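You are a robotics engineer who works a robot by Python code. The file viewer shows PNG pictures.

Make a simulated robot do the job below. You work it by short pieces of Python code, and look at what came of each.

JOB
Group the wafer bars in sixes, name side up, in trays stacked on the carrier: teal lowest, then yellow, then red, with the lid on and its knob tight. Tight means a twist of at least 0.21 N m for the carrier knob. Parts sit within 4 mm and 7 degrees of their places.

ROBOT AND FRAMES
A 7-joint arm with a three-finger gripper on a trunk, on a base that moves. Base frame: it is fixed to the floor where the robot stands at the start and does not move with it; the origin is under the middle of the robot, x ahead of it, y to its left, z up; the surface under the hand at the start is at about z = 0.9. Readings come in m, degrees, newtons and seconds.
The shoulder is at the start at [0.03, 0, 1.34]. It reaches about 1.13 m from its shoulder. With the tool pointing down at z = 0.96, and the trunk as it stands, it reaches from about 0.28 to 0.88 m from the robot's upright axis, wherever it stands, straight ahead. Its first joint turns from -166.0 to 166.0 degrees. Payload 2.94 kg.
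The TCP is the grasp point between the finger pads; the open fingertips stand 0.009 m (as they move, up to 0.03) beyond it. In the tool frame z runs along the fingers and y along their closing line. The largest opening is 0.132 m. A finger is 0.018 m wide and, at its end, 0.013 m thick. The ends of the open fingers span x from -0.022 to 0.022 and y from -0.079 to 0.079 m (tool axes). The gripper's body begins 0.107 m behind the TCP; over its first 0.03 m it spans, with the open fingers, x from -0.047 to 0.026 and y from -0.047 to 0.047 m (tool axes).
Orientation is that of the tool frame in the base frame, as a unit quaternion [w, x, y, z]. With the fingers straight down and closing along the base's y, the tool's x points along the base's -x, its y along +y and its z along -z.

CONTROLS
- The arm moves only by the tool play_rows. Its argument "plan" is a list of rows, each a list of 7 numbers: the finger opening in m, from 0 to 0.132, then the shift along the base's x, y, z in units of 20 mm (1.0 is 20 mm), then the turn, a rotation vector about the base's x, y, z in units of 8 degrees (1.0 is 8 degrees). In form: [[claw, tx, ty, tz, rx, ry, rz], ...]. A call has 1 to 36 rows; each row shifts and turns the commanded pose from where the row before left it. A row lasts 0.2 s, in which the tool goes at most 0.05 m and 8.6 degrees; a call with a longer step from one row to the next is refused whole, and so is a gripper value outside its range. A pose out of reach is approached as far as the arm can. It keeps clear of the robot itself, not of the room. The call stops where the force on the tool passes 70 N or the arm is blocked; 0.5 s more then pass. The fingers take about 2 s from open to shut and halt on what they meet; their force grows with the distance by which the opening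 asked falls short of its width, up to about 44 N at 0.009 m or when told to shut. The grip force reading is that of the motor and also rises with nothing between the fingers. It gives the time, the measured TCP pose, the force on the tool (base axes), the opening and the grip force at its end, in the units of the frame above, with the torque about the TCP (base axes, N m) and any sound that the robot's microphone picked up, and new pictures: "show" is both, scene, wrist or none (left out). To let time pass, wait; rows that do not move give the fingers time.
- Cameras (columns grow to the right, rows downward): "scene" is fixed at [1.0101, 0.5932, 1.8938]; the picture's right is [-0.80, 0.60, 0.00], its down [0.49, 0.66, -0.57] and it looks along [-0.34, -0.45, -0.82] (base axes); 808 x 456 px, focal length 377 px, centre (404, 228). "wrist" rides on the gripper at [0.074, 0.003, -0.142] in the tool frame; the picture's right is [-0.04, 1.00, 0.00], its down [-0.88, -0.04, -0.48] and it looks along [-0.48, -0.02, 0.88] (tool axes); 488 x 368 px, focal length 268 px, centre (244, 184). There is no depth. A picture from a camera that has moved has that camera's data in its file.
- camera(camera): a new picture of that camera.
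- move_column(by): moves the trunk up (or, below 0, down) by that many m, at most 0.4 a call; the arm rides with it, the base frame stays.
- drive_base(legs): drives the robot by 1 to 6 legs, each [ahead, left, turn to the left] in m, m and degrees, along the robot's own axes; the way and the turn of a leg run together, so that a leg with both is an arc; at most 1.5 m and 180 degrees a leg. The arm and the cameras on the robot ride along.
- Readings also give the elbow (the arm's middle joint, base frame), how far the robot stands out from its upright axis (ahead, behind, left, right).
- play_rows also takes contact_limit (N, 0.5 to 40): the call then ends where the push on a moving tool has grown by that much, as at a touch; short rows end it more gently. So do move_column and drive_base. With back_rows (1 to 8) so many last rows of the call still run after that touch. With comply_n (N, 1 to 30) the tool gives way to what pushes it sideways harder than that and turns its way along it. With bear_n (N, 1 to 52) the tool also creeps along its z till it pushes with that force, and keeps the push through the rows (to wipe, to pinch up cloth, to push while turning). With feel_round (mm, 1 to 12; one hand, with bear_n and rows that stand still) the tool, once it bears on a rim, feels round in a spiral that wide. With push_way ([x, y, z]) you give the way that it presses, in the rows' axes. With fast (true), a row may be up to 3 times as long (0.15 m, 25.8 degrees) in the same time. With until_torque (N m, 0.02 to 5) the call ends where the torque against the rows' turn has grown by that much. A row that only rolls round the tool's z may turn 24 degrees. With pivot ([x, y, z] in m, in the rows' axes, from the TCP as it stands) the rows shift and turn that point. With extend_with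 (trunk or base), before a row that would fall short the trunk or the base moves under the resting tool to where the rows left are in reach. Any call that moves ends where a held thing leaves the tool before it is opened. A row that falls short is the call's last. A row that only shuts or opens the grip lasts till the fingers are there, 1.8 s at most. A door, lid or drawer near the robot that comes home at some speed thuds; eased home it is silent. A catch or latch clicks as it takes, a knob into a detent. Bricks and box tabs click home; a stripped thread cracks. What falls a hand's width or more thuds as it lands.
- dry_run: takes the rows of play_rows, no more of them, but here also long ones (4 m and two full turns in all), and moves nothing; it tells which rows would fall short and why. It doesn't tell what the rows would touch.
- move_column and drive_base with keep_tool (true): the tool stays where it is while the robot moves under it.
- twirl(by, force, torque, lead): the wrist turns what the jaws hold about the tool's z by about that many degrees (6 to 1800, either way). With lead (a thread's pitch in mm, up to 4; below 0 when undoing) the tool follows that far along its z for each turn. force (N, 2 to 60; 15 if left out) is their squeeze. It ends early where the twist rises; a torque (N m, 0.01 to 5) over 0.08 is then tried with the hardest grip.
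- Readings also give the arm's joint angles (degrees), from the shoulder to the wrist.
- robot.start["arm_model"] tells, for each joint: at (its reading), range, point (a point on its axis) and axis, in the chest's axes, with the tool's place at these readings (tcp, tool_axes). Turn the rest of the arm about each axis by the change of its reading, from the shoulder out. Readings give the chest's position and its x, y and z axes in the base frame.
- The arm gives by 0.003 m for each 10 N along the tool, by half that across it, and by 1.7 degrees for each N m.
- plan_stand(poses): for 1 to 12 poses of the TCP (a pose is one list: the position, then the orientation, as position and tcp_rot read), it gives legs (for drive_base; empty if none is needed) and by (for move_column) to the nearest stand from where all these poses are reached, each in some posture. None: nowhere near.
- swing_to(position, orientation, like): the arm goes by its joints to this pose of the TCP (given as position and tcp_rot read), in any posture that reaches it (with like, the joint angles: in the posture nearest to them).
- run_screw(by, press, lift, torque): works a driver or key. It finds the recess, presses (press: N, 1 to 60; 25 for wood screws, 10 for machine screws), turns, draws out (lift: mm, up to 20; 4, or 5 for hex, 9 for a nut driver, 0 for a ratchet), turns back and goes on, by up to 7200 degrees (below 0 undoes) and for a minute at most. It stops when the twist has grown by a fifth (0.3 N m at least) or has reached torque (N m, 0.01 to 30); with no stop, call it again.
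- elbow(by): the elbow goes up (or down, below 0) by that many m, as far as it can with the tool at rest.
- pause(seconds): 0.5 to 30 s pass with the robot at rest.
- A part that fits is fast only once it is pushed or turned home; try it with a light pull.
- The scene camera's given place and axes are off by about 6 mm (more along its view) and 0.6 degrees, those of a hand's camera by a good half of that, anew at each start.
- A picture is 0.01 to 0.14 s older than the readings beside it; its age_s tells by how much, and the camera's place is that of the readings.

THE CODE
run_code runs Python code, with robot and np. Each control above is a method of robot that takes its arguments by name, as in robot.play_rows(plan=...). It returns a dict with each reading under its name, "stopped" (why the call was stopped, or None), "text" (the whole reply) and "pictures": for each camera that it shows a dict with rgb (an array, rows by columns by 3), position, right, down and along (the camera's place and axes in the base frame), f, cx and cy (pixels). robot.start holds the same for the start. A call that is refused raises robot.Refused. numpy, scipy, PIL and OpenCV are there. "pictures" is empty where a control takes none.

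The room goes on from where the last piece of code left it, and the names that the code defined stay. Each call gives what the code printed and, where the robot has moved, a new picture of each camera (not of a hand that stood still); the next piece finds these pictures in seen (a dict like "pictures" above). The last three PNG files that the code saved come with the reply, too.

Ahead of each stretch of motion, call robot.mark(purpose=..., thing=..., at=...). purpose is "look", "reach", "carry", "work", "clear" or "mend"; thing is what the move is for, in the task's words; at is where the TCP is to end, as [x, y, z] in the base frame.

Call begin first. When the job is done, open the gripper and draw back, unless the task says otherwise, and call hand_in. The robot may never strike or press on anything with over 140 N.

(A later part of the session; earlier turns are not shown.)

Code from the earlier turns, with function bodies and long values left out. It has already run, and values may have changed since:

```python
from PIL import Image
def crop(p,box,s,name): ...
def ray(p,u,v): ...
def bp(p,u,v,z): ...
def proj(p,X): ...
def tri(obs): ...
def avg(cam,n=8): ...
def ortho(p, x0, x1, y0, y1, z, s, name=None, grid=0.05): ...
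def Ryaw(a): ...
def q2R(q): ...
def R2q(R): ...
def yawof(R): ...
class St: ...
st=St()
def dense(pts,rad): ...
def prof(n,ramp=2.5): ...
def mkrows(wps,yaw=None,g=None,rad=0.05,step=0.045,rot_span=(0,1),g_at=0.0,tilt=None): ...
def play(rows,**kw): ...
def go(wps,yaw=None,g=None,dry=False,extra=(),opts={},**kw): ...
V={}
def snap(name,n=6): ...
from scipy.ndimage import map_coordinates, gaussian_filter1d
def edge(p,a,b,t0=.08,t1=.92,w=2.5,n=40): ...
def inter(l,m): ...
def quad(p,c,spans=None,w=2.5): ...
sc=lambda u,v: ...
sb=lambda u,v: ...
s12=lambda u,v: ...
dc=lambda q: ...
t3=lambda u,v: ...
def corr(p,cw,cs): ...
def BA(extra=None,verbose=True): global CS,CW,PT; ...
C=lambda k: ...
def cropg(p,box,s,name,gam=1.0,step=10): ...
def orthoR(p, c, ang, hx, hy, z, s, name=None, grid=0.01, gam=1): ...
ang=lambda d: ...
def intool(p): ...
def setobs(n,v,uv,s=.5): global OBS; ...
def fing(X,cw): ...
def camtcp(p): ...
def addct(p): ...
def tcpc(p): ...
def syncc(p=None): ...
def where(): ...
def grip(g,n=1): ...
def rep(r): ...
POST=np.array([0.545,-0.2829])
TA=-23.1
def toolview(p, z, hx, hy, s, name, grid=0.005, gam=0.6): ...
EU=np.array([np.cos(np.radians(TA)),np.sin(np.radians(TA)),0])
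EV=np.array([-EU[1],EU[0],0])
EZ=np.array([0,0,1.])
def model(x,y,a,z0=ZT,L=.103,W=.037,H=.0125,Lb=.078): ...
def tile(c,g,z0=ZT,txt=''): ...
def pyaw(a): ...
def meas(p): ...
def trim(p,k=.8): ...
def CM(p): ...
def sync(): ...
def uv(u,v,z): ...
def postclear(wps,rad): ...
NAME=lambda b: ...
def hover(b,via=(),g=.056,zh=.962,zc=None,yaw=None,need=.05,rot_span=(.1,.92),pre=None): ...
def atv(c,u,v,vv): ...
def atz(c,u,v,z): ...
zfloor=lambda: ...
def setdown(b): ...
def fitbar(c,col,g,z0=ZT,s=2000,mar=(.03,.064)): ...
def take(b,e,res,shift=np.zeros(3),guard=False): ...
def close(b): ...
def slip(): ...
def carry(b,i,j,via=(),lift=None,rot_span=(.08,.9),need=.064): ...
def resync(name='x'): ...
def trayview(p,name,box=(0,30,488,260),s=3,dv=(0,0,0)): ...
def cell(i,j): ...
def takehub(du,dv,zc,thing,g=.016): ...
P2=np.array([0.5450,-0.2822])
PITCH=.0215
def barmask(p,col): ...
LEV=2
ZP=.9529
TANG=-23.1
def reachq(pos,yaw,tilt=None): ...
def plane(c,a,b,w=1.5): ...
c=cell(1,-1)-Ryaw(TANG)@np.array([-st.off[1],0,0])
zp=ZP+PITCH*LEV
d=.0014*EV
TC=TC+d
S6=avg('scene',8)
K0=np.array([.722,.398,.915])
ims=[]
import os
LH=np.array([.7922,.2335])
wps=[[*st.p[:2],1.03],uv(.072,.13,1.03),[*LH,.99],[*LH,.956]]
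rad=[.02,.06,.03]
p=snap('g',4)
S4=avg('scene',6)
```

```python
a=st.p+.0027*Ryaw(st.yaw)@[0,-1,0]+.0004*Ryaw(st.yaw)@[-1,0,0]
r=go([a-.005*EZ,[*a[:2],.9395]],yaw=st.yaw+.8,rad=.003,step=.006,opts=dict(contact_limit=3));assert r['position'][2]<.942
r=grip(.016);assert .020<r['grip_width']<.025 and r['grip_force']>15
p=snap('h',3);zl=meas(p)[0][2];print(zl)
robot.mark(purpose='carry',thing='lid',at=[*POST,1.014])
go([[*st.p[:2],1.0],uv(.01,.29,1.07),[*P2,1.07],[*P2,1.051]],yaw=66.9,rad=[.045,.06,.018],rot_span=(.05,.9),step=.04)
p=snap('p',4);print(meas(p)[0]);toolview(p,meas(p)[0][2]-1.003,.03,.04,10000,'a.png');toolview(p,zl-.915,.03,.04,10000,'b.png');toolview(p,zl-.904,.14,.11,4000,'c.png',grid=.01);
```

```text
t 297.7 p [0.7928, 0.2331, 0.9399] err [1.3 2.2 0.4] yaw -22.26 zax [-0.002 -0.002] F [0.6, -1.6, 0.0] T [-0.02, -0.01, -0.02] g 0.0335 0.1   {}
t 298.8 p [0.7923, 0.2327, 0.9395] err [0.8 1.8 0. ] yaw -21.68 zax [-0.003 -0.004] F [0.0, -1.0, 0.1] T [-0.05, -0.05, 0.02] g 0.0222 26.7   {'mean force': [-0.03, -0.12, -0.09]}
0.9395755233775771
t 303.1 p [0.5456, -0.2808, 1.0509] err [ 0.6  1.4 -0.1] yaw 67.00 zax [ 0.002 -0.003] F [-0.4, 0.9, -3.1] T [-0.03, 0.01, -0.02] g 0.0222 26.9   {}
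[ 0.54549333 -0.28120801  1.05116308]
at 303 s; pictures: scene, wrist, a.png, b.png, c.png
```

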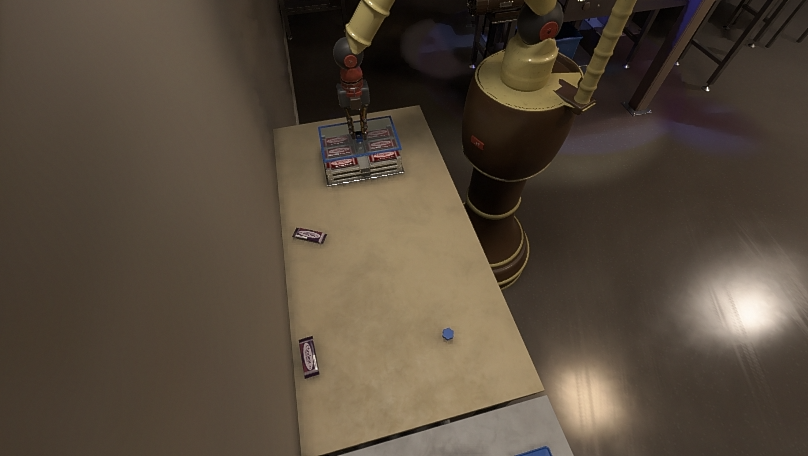

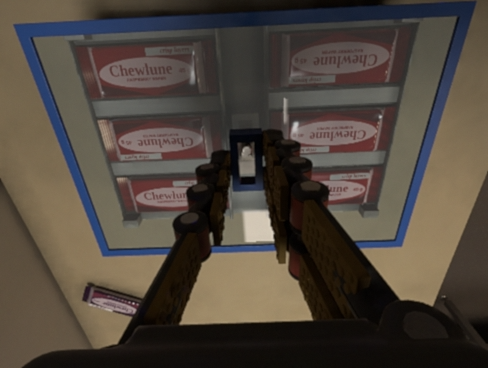

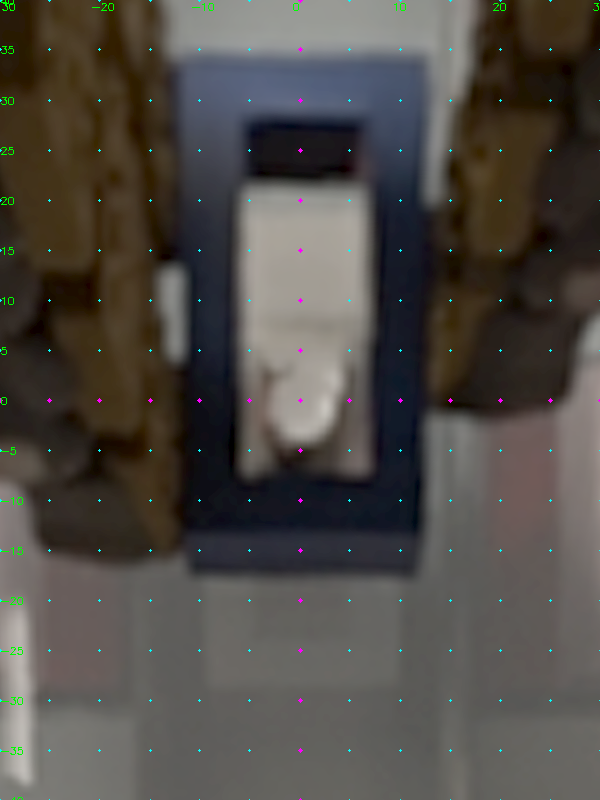

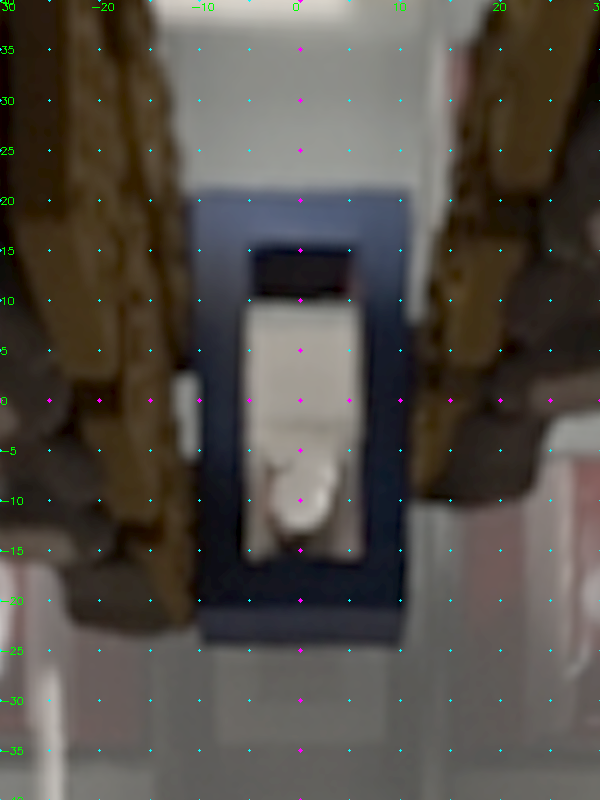

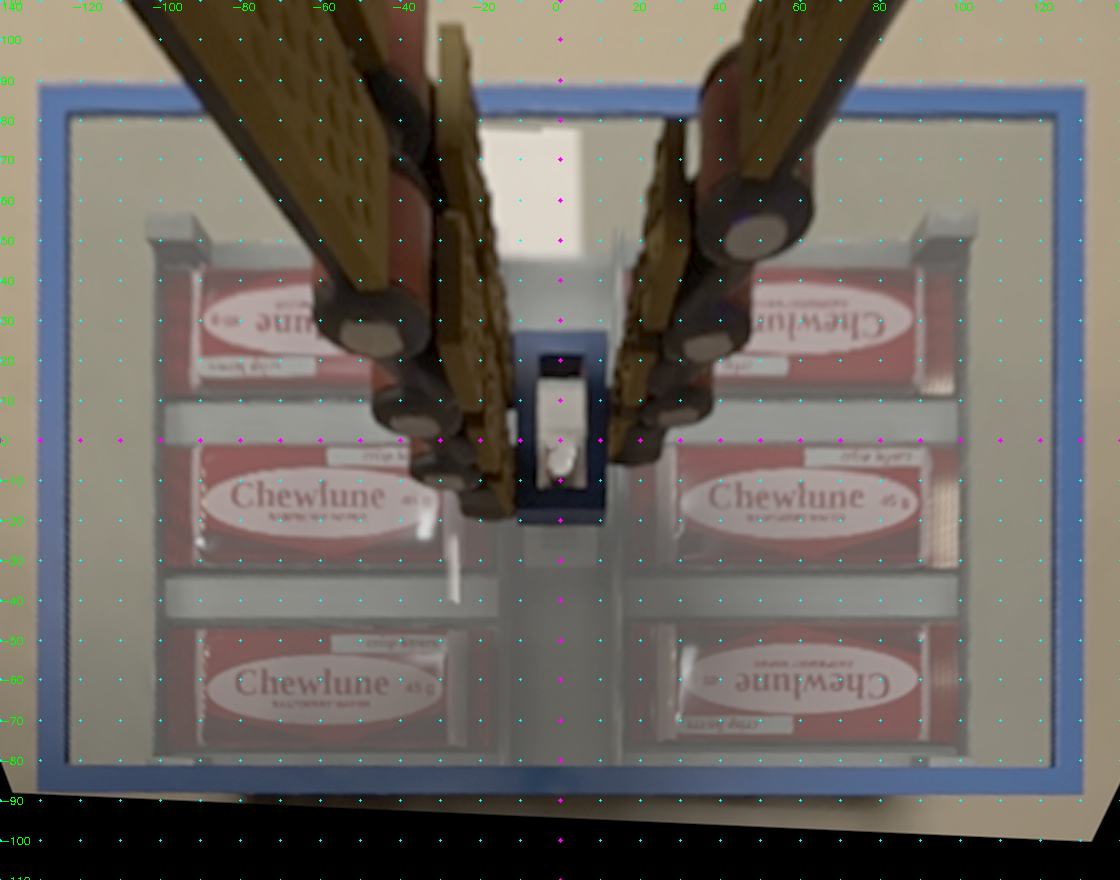

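```python
a=st.p-0.0005*EV
go([a-0.003*EZ,[*a[:2],1.010]],rad=.001,step=.008,opts=dict(contact_limit=7))
p=snap('lidseat',6);print(meas(p)[0]);toolview(p,meas(p)[0][2]-1.003,.03,.04,10000,'a.png');toolview(p,zl-.904,.14,.11,4000,'c.png',grid=.01);crop(avg('scene',4),(305,110,425,200),10,'b.png')
print(tri([(CM(V['y6g']),258.8,268),(CM(V['y6h']),258.6,291.5),(CM(V['r4h']),133.5,220.3),(CM(V['r5g']),60,182)]))
```

```text
t 305.6 p [0.5443, -0.2819, 1.0172] err [-0.5  0.8  7.2] yaw 66.84 zax [ 0.001 -0.002] F [-0.5, 0.2, -1.0] T [-0.16, -0.06, -0.03] g 0.0222 26.7 STOP stopped in row 8: the force on the tool changed by as much as was asked; the commanded pose now lies on the ro {}
[ 0.54406203 -0.28170471  1.01760681]
(array([0.71480903, 0.39695657, 0.9218331 ]), [array([-0.2, -0.1]), array([0.1, 0.4]), array([-0.3, -0.3]), array([0.4, 0. ])])
at 306 s; pictures: scene, wrist, a.png, c.png, b.png
```

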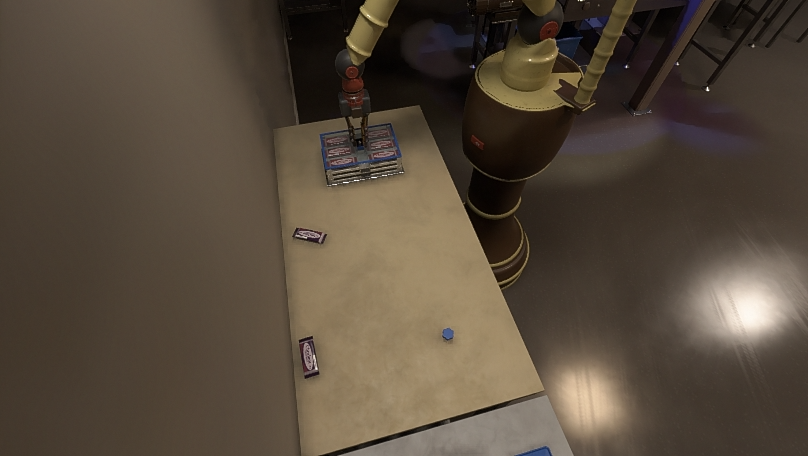

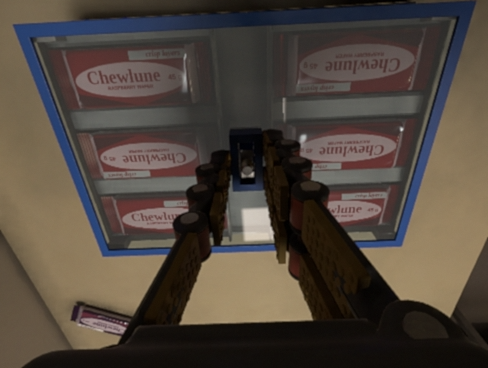

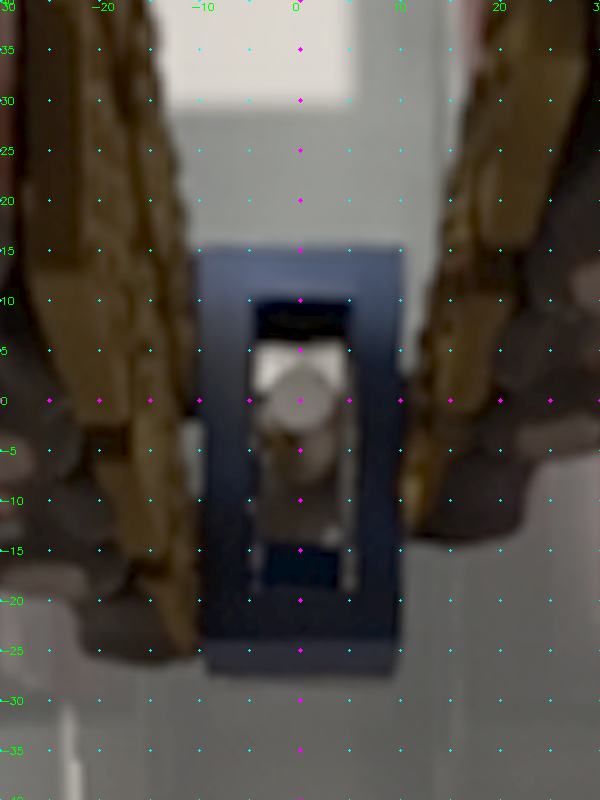

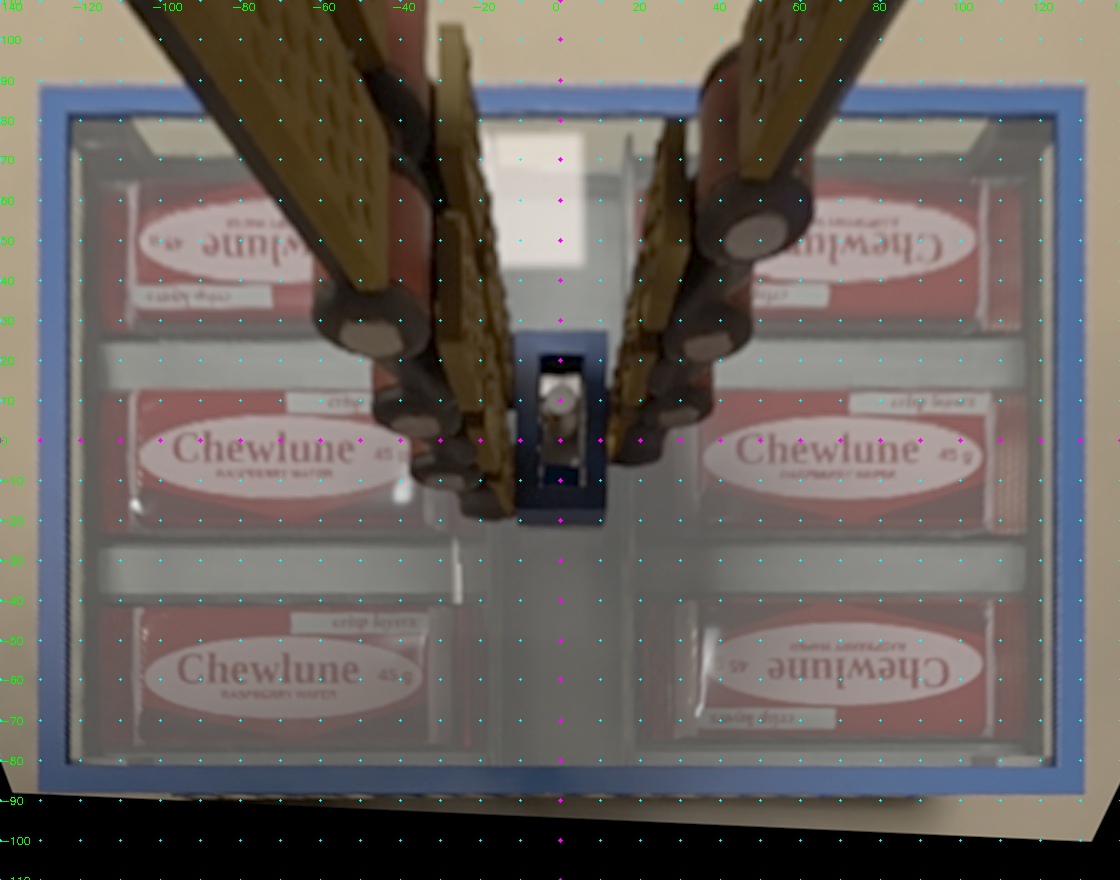

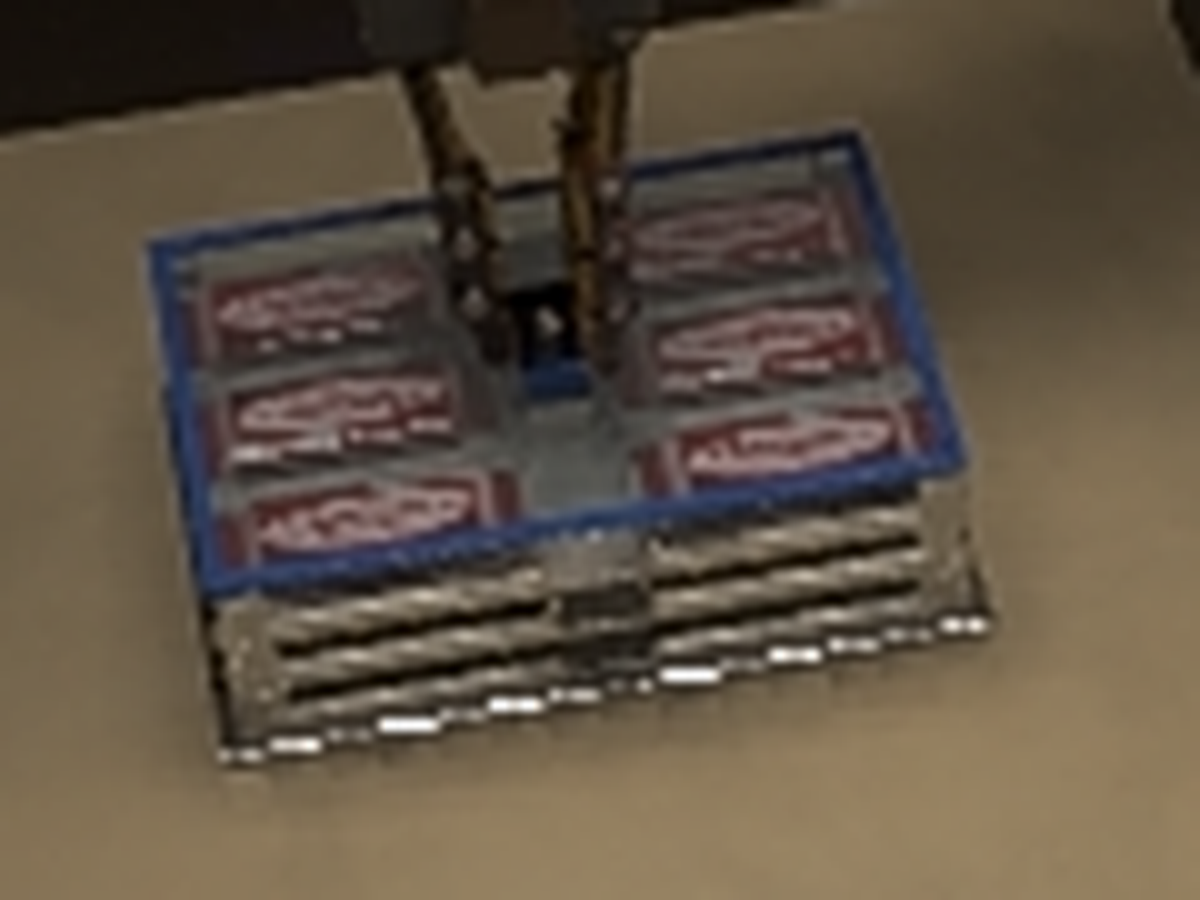

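```python
robot.mark(purpose='clear',thing='lid',at=[*st.p[:2],1.05])
grip(.034)
p=snap('lidrel',6);print(meas(p)[0]);toolview(p,meas(p)[0][2]-.980,.14,.11,4000,'c.png',grid=.01);toolview(p,meas(p)[0][2]-.991,.03,.04,10000,'a.png')
K=np.array([.7148,.397,.9218])
Image.fromarray(np.hstack([orthoR(CM(V[k]),K[:2],18,.035,.035,K[2],6000,None,.005,.7) for k in('y6h','r4h','r5h')])).save('b.png')
```

```text
t 306.3 p [0.5438, -0.2816, 1.0174] err [-0.5  0.3  0.2] yaw 66.84 zax [ 0.001 -0.002] F [-0.8, 0.1, 0.4] T [-0.02, 0.03, -0.02] g 0.0336 0.1   {'mean force': [0.33, -0.02, 0.03]}
[ 0.5434966  -0.28145188  1.01776667]
at 306 s; pictures: scene, wrist, c.png, a.png, b.png
```

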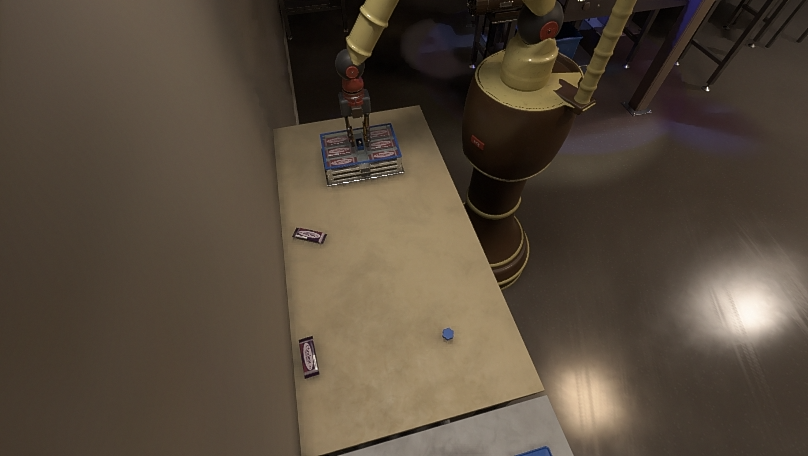

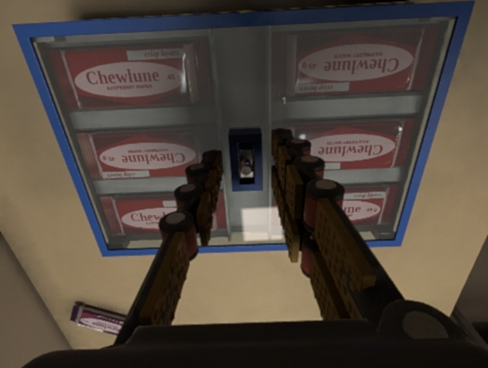

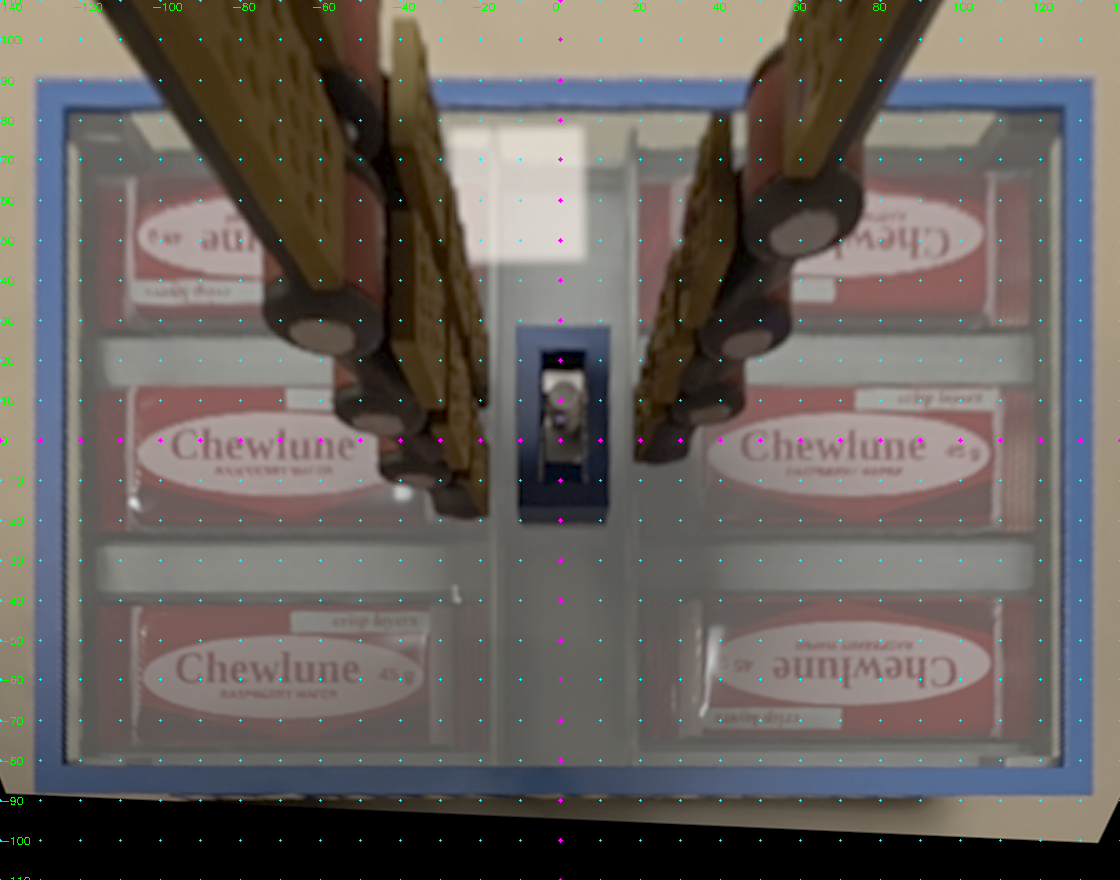

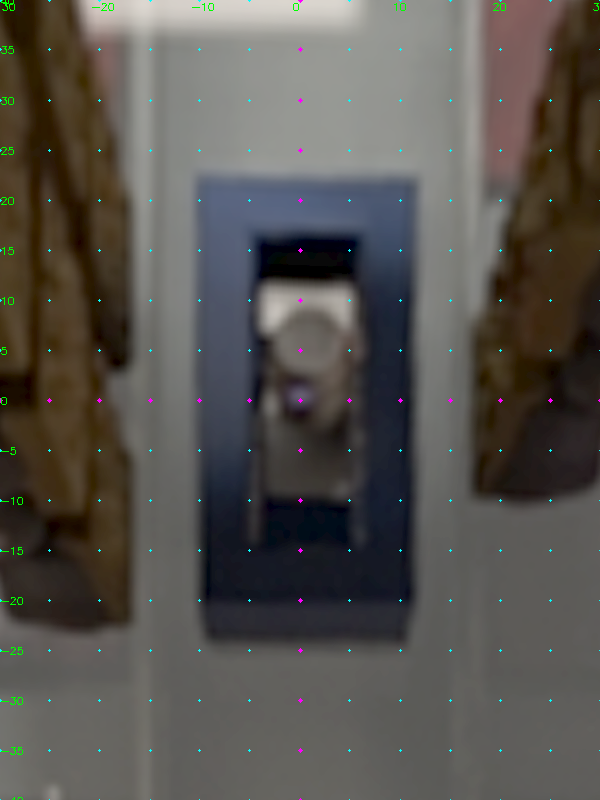

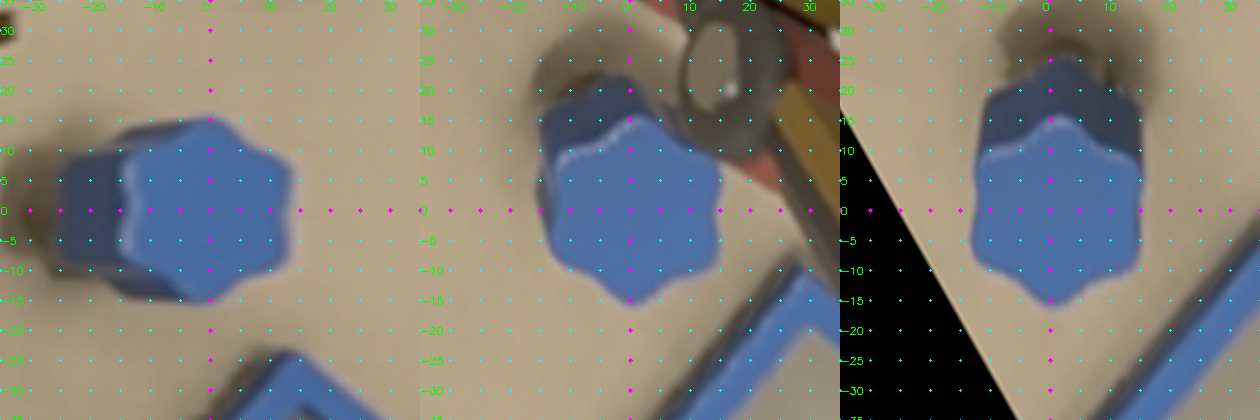

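```python
robot.mark(purpose='reach',thing='carrier knob',at=[K[0],K[1],.941])
K2=K[:2]-.001*EV[:2]
go([[*st.p[:2],1.056],uv(-.015,.13,1.05),[*K2,1.0],[*K2,.964]],yaw=106,g=.042,rad=[.015,.06,.03],rot_span=(.12,.9))
p=snap('kg',6);print(meas(p)[0],st.r['joint angles']);toolview(p,meas(p)[0][2]-.9215,.04,.04,10000,'a.png');
S7=avg('scene',10);crop(S7,(305,110,425,200),10,'b.png')
```

```text
t 311.4 p [0.715, 0.3961, 0.9639] err [ 0.6  0.  -0.1] yaw 105.94 zax [-0.003  0.002] F [0.3, 0.4, -0.5] T [0.0, 0.0, 0.02] g 0.0416 0.0   {}
[0.7156626  0.39570878 0.96346198] [-32.6, 71.8, 11.6, 34.2, 0.2, 62.1, -72.9]
at 311 s; pictures: scene, wrist, a.png, b.png
```

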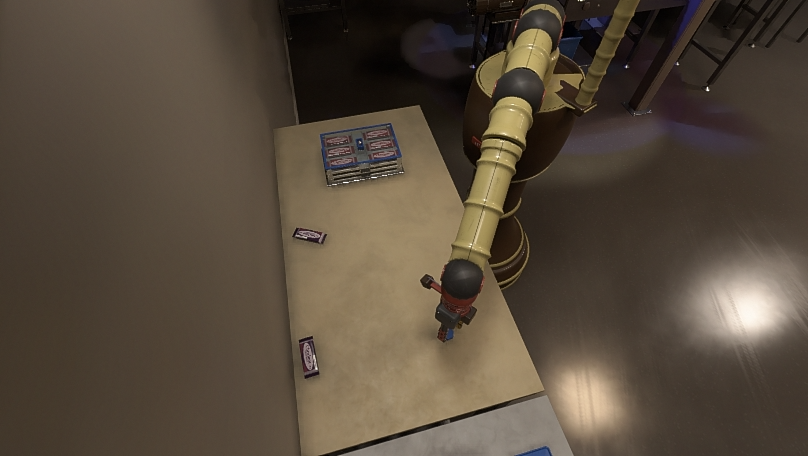

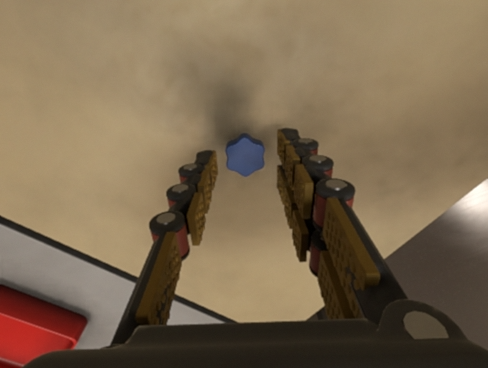

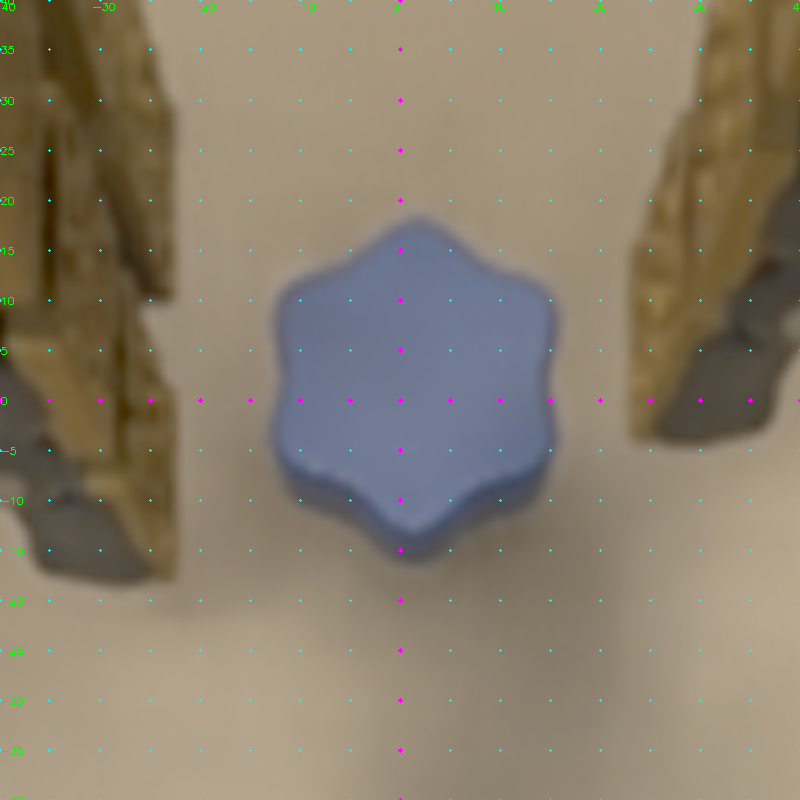

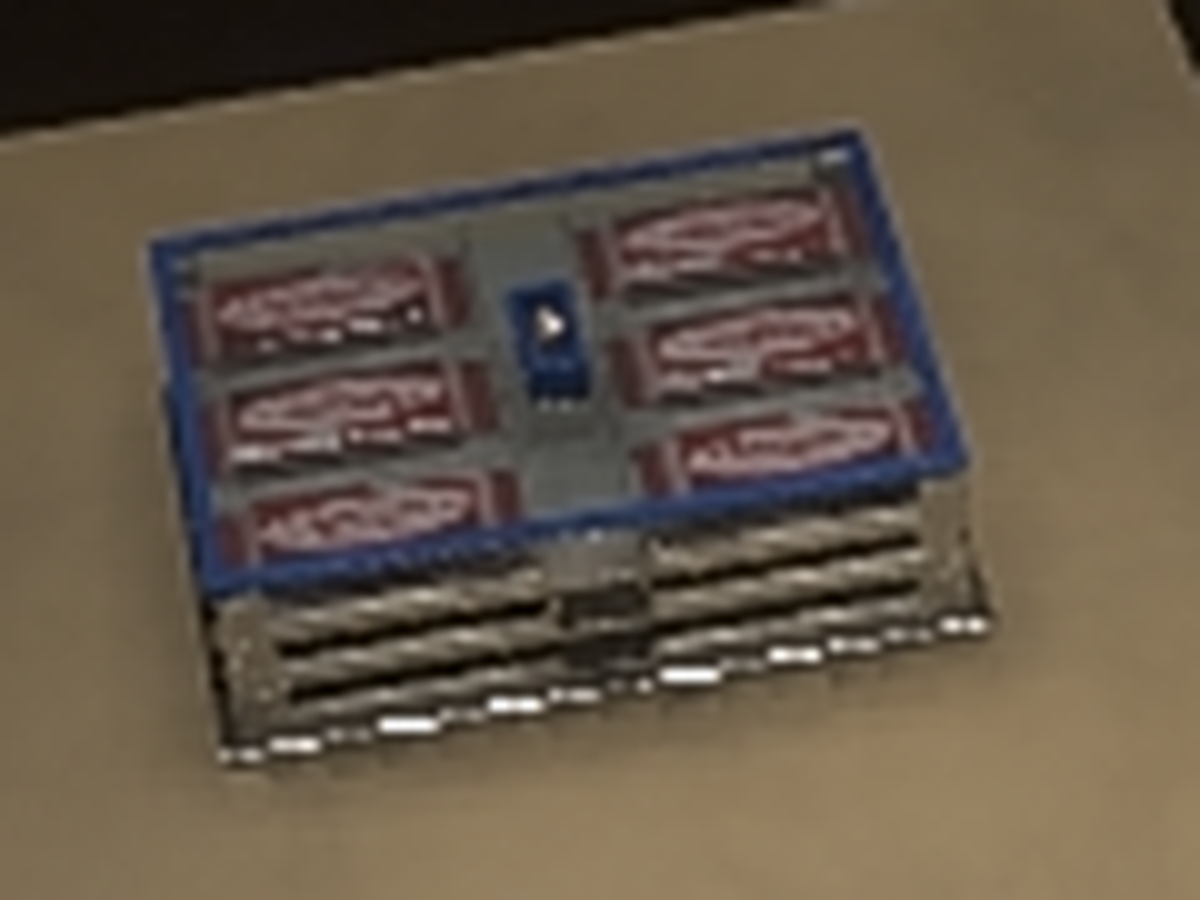

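```python
a=st.p+.0015*Ryaw(st.yaw)@[0,-1,0]+.0024*Ryaw(st.yaw)@[-1,0,0]
r=go([a-.007*EZ,[*a[:2],.941]],yaw=st.yaw-.5,rad=.004,step=.008)
p=snap('kg2',6);print(meas(p)[0]);toolview(p,meas(p)[0][2]-.9215,.04,.04,10000,'a.png');
```

```text
t 313.0 p [0.7159, 0.3971, 0.9401] err [ 0.7 -1.7 -0.9] yaw 105.44 zax [-0.001  0.006] F [0.3, 0.1, 0.3] T [0.01, 0.01, -0.01] g 0.0416 0.0   {}
[0.71594054 0.39759312 0.93991071]
at 313 s; pictures: scene, wrist, a.png
```

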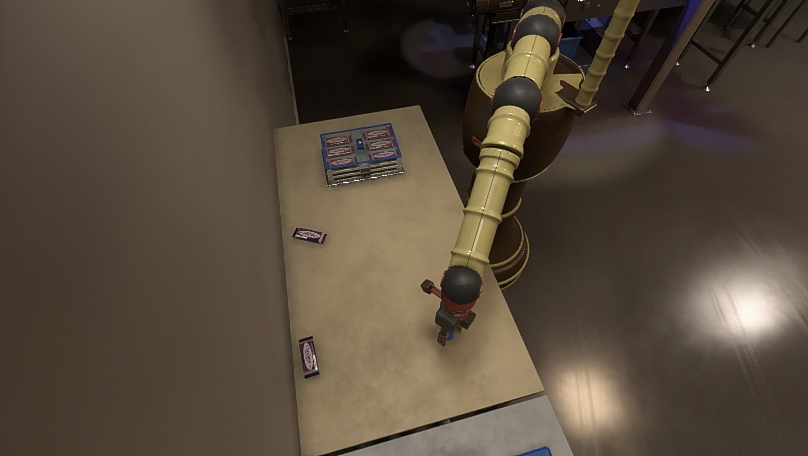

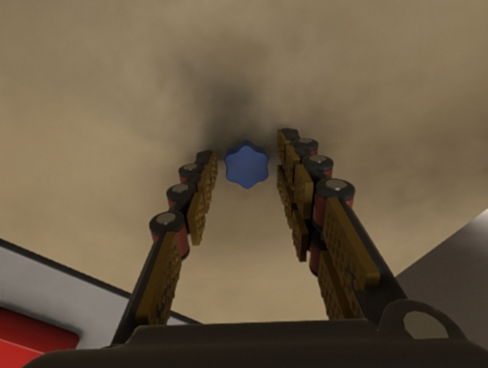

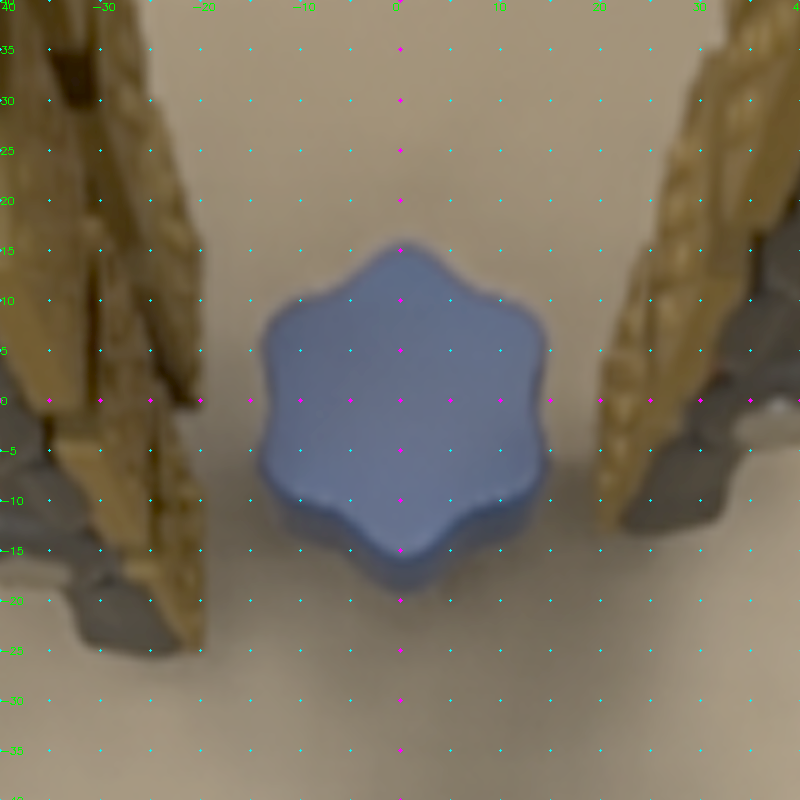

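```python
r=grip(.022);assert r['grip_force']>15
p=snap('kh',4);toolview(p,.0184,.03,.03,10000,'b.png')
robot.mark(purpose='carry',thing='carrier knob',at=[*P2,1.045])
P3=np.array([.5446,-.2818])
go([[*st.p[:2],1.0],uv(-.03,.2,1.1),[*P3,1.11],[*P3,1.093]],yaw=140,rad=[.045,.08,.015],rot_span=(.05,.9))
p=snap('kp',6);print(meas(p)[0],st.r['joint angles']);toolview(p,meas(p)[0][2]-1.003,.04,.05,9000,'a.png');toolview(p,.0184,.03,.03,10000,'c.png');
```

```text
t 314.1 p [0.7161, 0.3968, 0.9391] err [ 0.9 -2.  -1.9] yaw 105.44 zax [-0.002  0.004] F [-0.4, 0.0, -0.2] T [0.01, 0.03, 0.02] g 0.0287 27.8   {'mean force': [0.03, -0.2, 0.05]}
t 319.4 p [0.5454, -0.2811, 1.0931] err [0.8 0.7 0.1] yaw 140.01 zax [-0.001 -0.002] F [-0.5, -0.1, 0.5] T [0.02, -0.04, -0.02] g 0.0287 28.1   {}
[ 0.54558528 -0.28155713  1.09312853] [23.2, 17.5, 34.9, 88.1, -0.1, 39.3, -162.7]
at 319 s; pictures: scene, wrist, b.png, a.png, c.png
```

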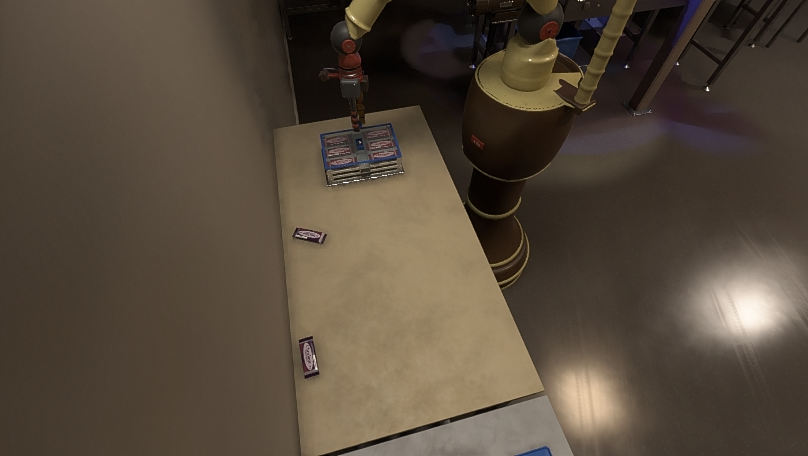

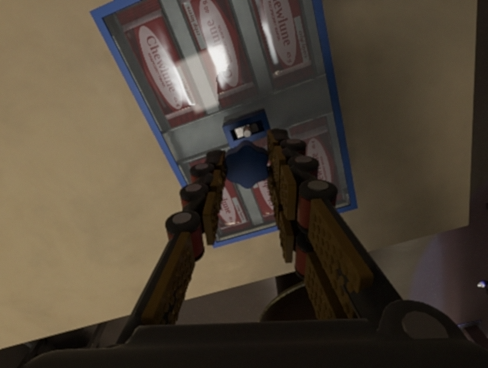

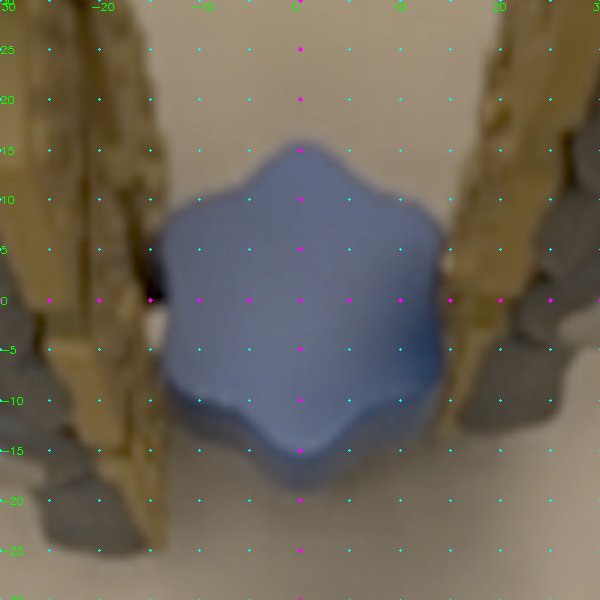

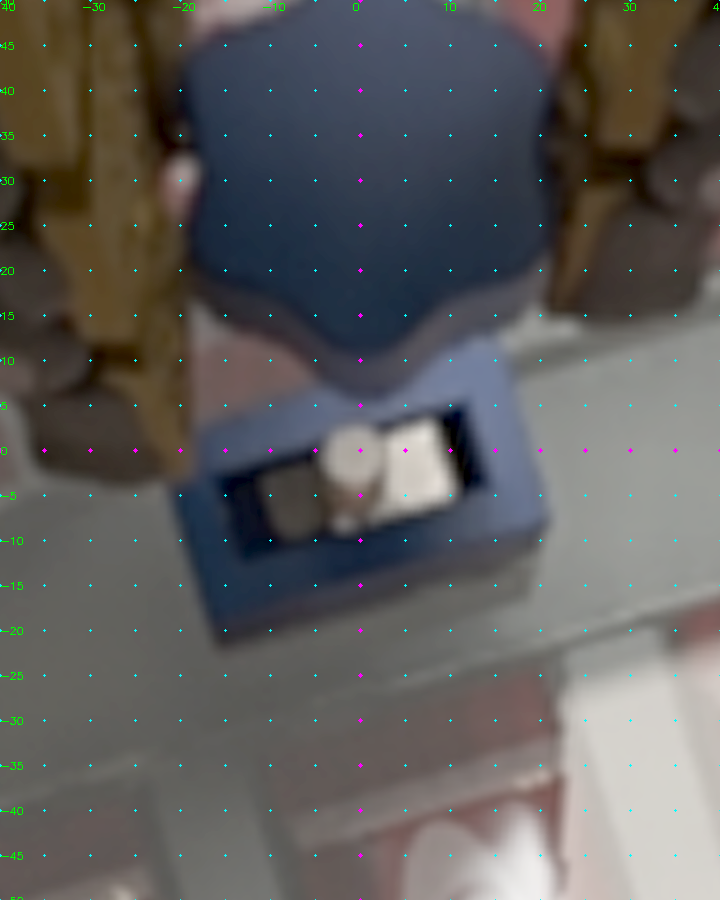

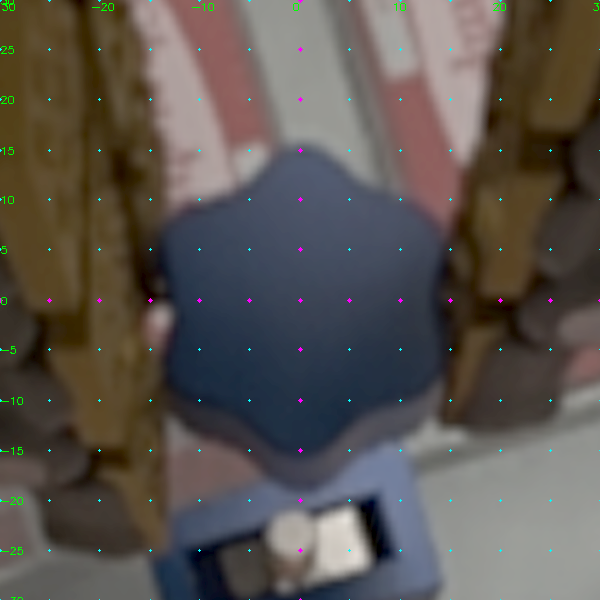

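```python
def lidpose(p,zt=None):
    # lid frame centre in the tool view frame (mm), from the outer edges of its blue rim
    a,R=meas(p);zt=(a[2] if zt is None else zt)-.982;q=toolview(p,zt,.01,.01,1000,None)
    an=TA-(yawof(R)-90);s=2000;im=orthoR(q,(0,0),an,.15,.11,-zt,s,None,0).astype(np.float32)
    bl=(im[...,2]-im[...,0])/(im.sum(2)+15);ok=im.sum(2)>12;out={}
    for nm,ax,sg,pos,rng in(('v+',0,1,88,125),('v-',0,-1,88,125),('u+',1,1,130.3,84),('u-',1,-1,130.3,84)):
        vals=[]
        for t in np.arange(-rng,rng,2.):
            o=sg*(pos+np.arange(-4,5.01,.25));U,W=(np.full_like(o,t),o) if ax==0 else (o,np.full_like(o,t));rc=[(110-W)*2-.5,(150+U)*2-.5]
            pr=map_coordinates(bl,rc,order=1)
            if map_coordinates(ok.astype(float),rc,order=1).min()<1 or pr[:6].mean()<.2 or pr[-4:].mean()>0.02: continue
            gr=gaussian_filter1d(map_coordinates(im[...,2]-im[...,0],rc,order=1),2,order=1);vals.append((t,o[gr.argmin()]))
        if len(vals)>5: v=np.array(vals);out[nm]=(round(float(np.median(v[:,1])),2),len(v),round(float(v[:,0].mean())))
    return an,out
print(lidpose(V['kp']))
a=st.p-.0009*Ryaw(st.yaw)@[0,-1,0]-.0006*Ryaw(st.yaw)@[-1,0,0]
r=go([a-.01*EZ,[*a[:2],1.053]],rad=.005,step=.012)
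p=snap('kp2',6);print(meas(p)[0],lidpose(p));toolview(p,meas(p)[0][2]-.993,.04,.04,9000,'a.png');toolview(V['kp'],meas(V['kp'])[0][2]-.993,.04,.04,9000,'b.png');
```

```text
(np.float64(-73.1307087800158), {'v+': (87.5, 46, 29), 'v-': (-89.0, 101, -25), 'u-': (-129.8, 10, -60)})
t 320.9 p [0.545, -0.283, 1.0528] err [ 0.5 -0.1 -0.2] yaw 140.01 zax [-0.001 -0.002] F [0.0, -0.1, -0.8] T [-0.01, 0.02, -0.02] g 0.0287 27.8   {}
[ 0.54466292 -0.28272419  1.0529818 ] (np.float64(-73.1401822352563), {'v+': (89.5, 78, 34), 'v-': (-87.0, 99, -27), 'u-': (-130.05, 7, -78)})
at 321 s; pictures: scene, wrist, a.png, b.png
```

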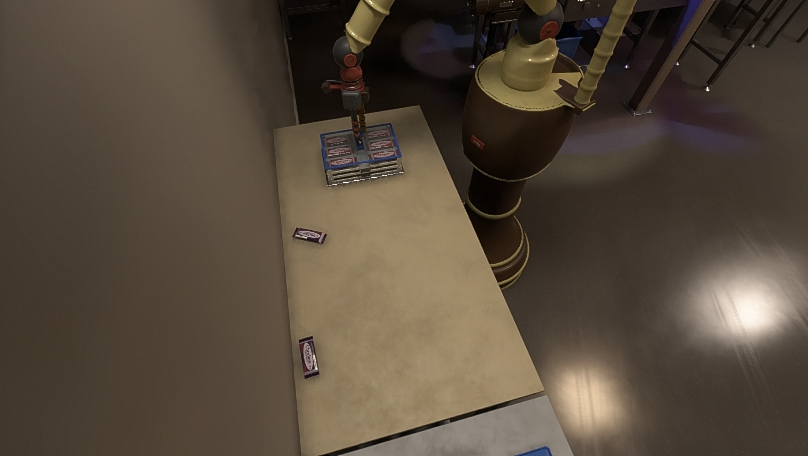

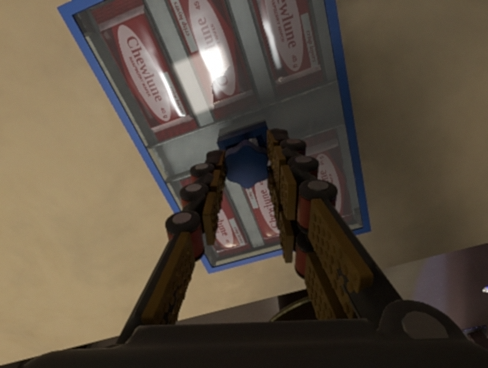

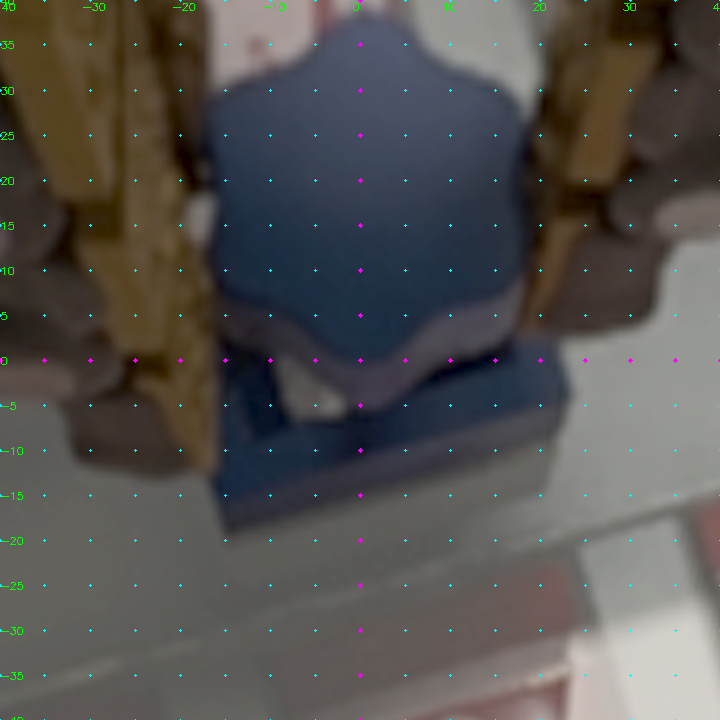

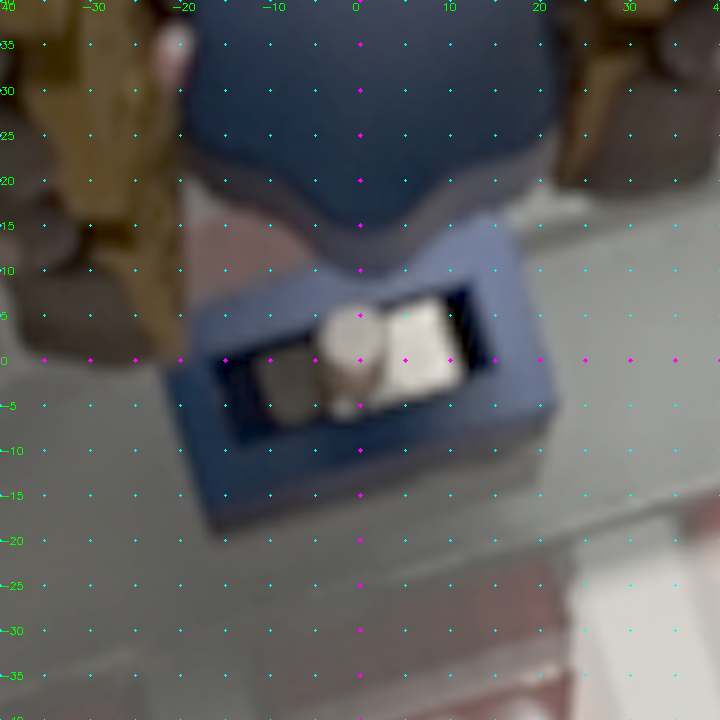

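```python
a=st.p+.0007*Ryaw(st.yaw)@[0,-1,0]
r=go([a-.002*EZ,[*a[:2],1.034]],rad=.001,step=.002,opts=dict(contact_limit=3))
p=snap('kp3',6);print(meas(p)[0],lidpose(p));toolview(p,meas(p)[0][2]-.993,.04,.04,9000,'a.png');toolview(p,.0184,.03,.03,10000,'b.png');
```

```text
t 323.3 p [0.5441, -0.2826, 1.0405] err [-0.8 -0.3  6.5] yaw 140.01 zax [-0.003 -0.001] F [0.5, -0.8, -0.3] T [0.03, 0.06, -0.01] g 0.0287 28.1 STOP stopped in row 9: the force on the tool changed by as much as was asked; the commanded pose now lies on the ro {}
[ 0.54493236 -0.28235016  1.04090385] (np.float64(-73.14455010762521), {'v+': (88.75, 95, 20), 'v-': (-87.75, 98, -28), 'u-': (-129.55, 7, -78)})
at 323 s; pictures: scene, wrist, a.png, b.png
```

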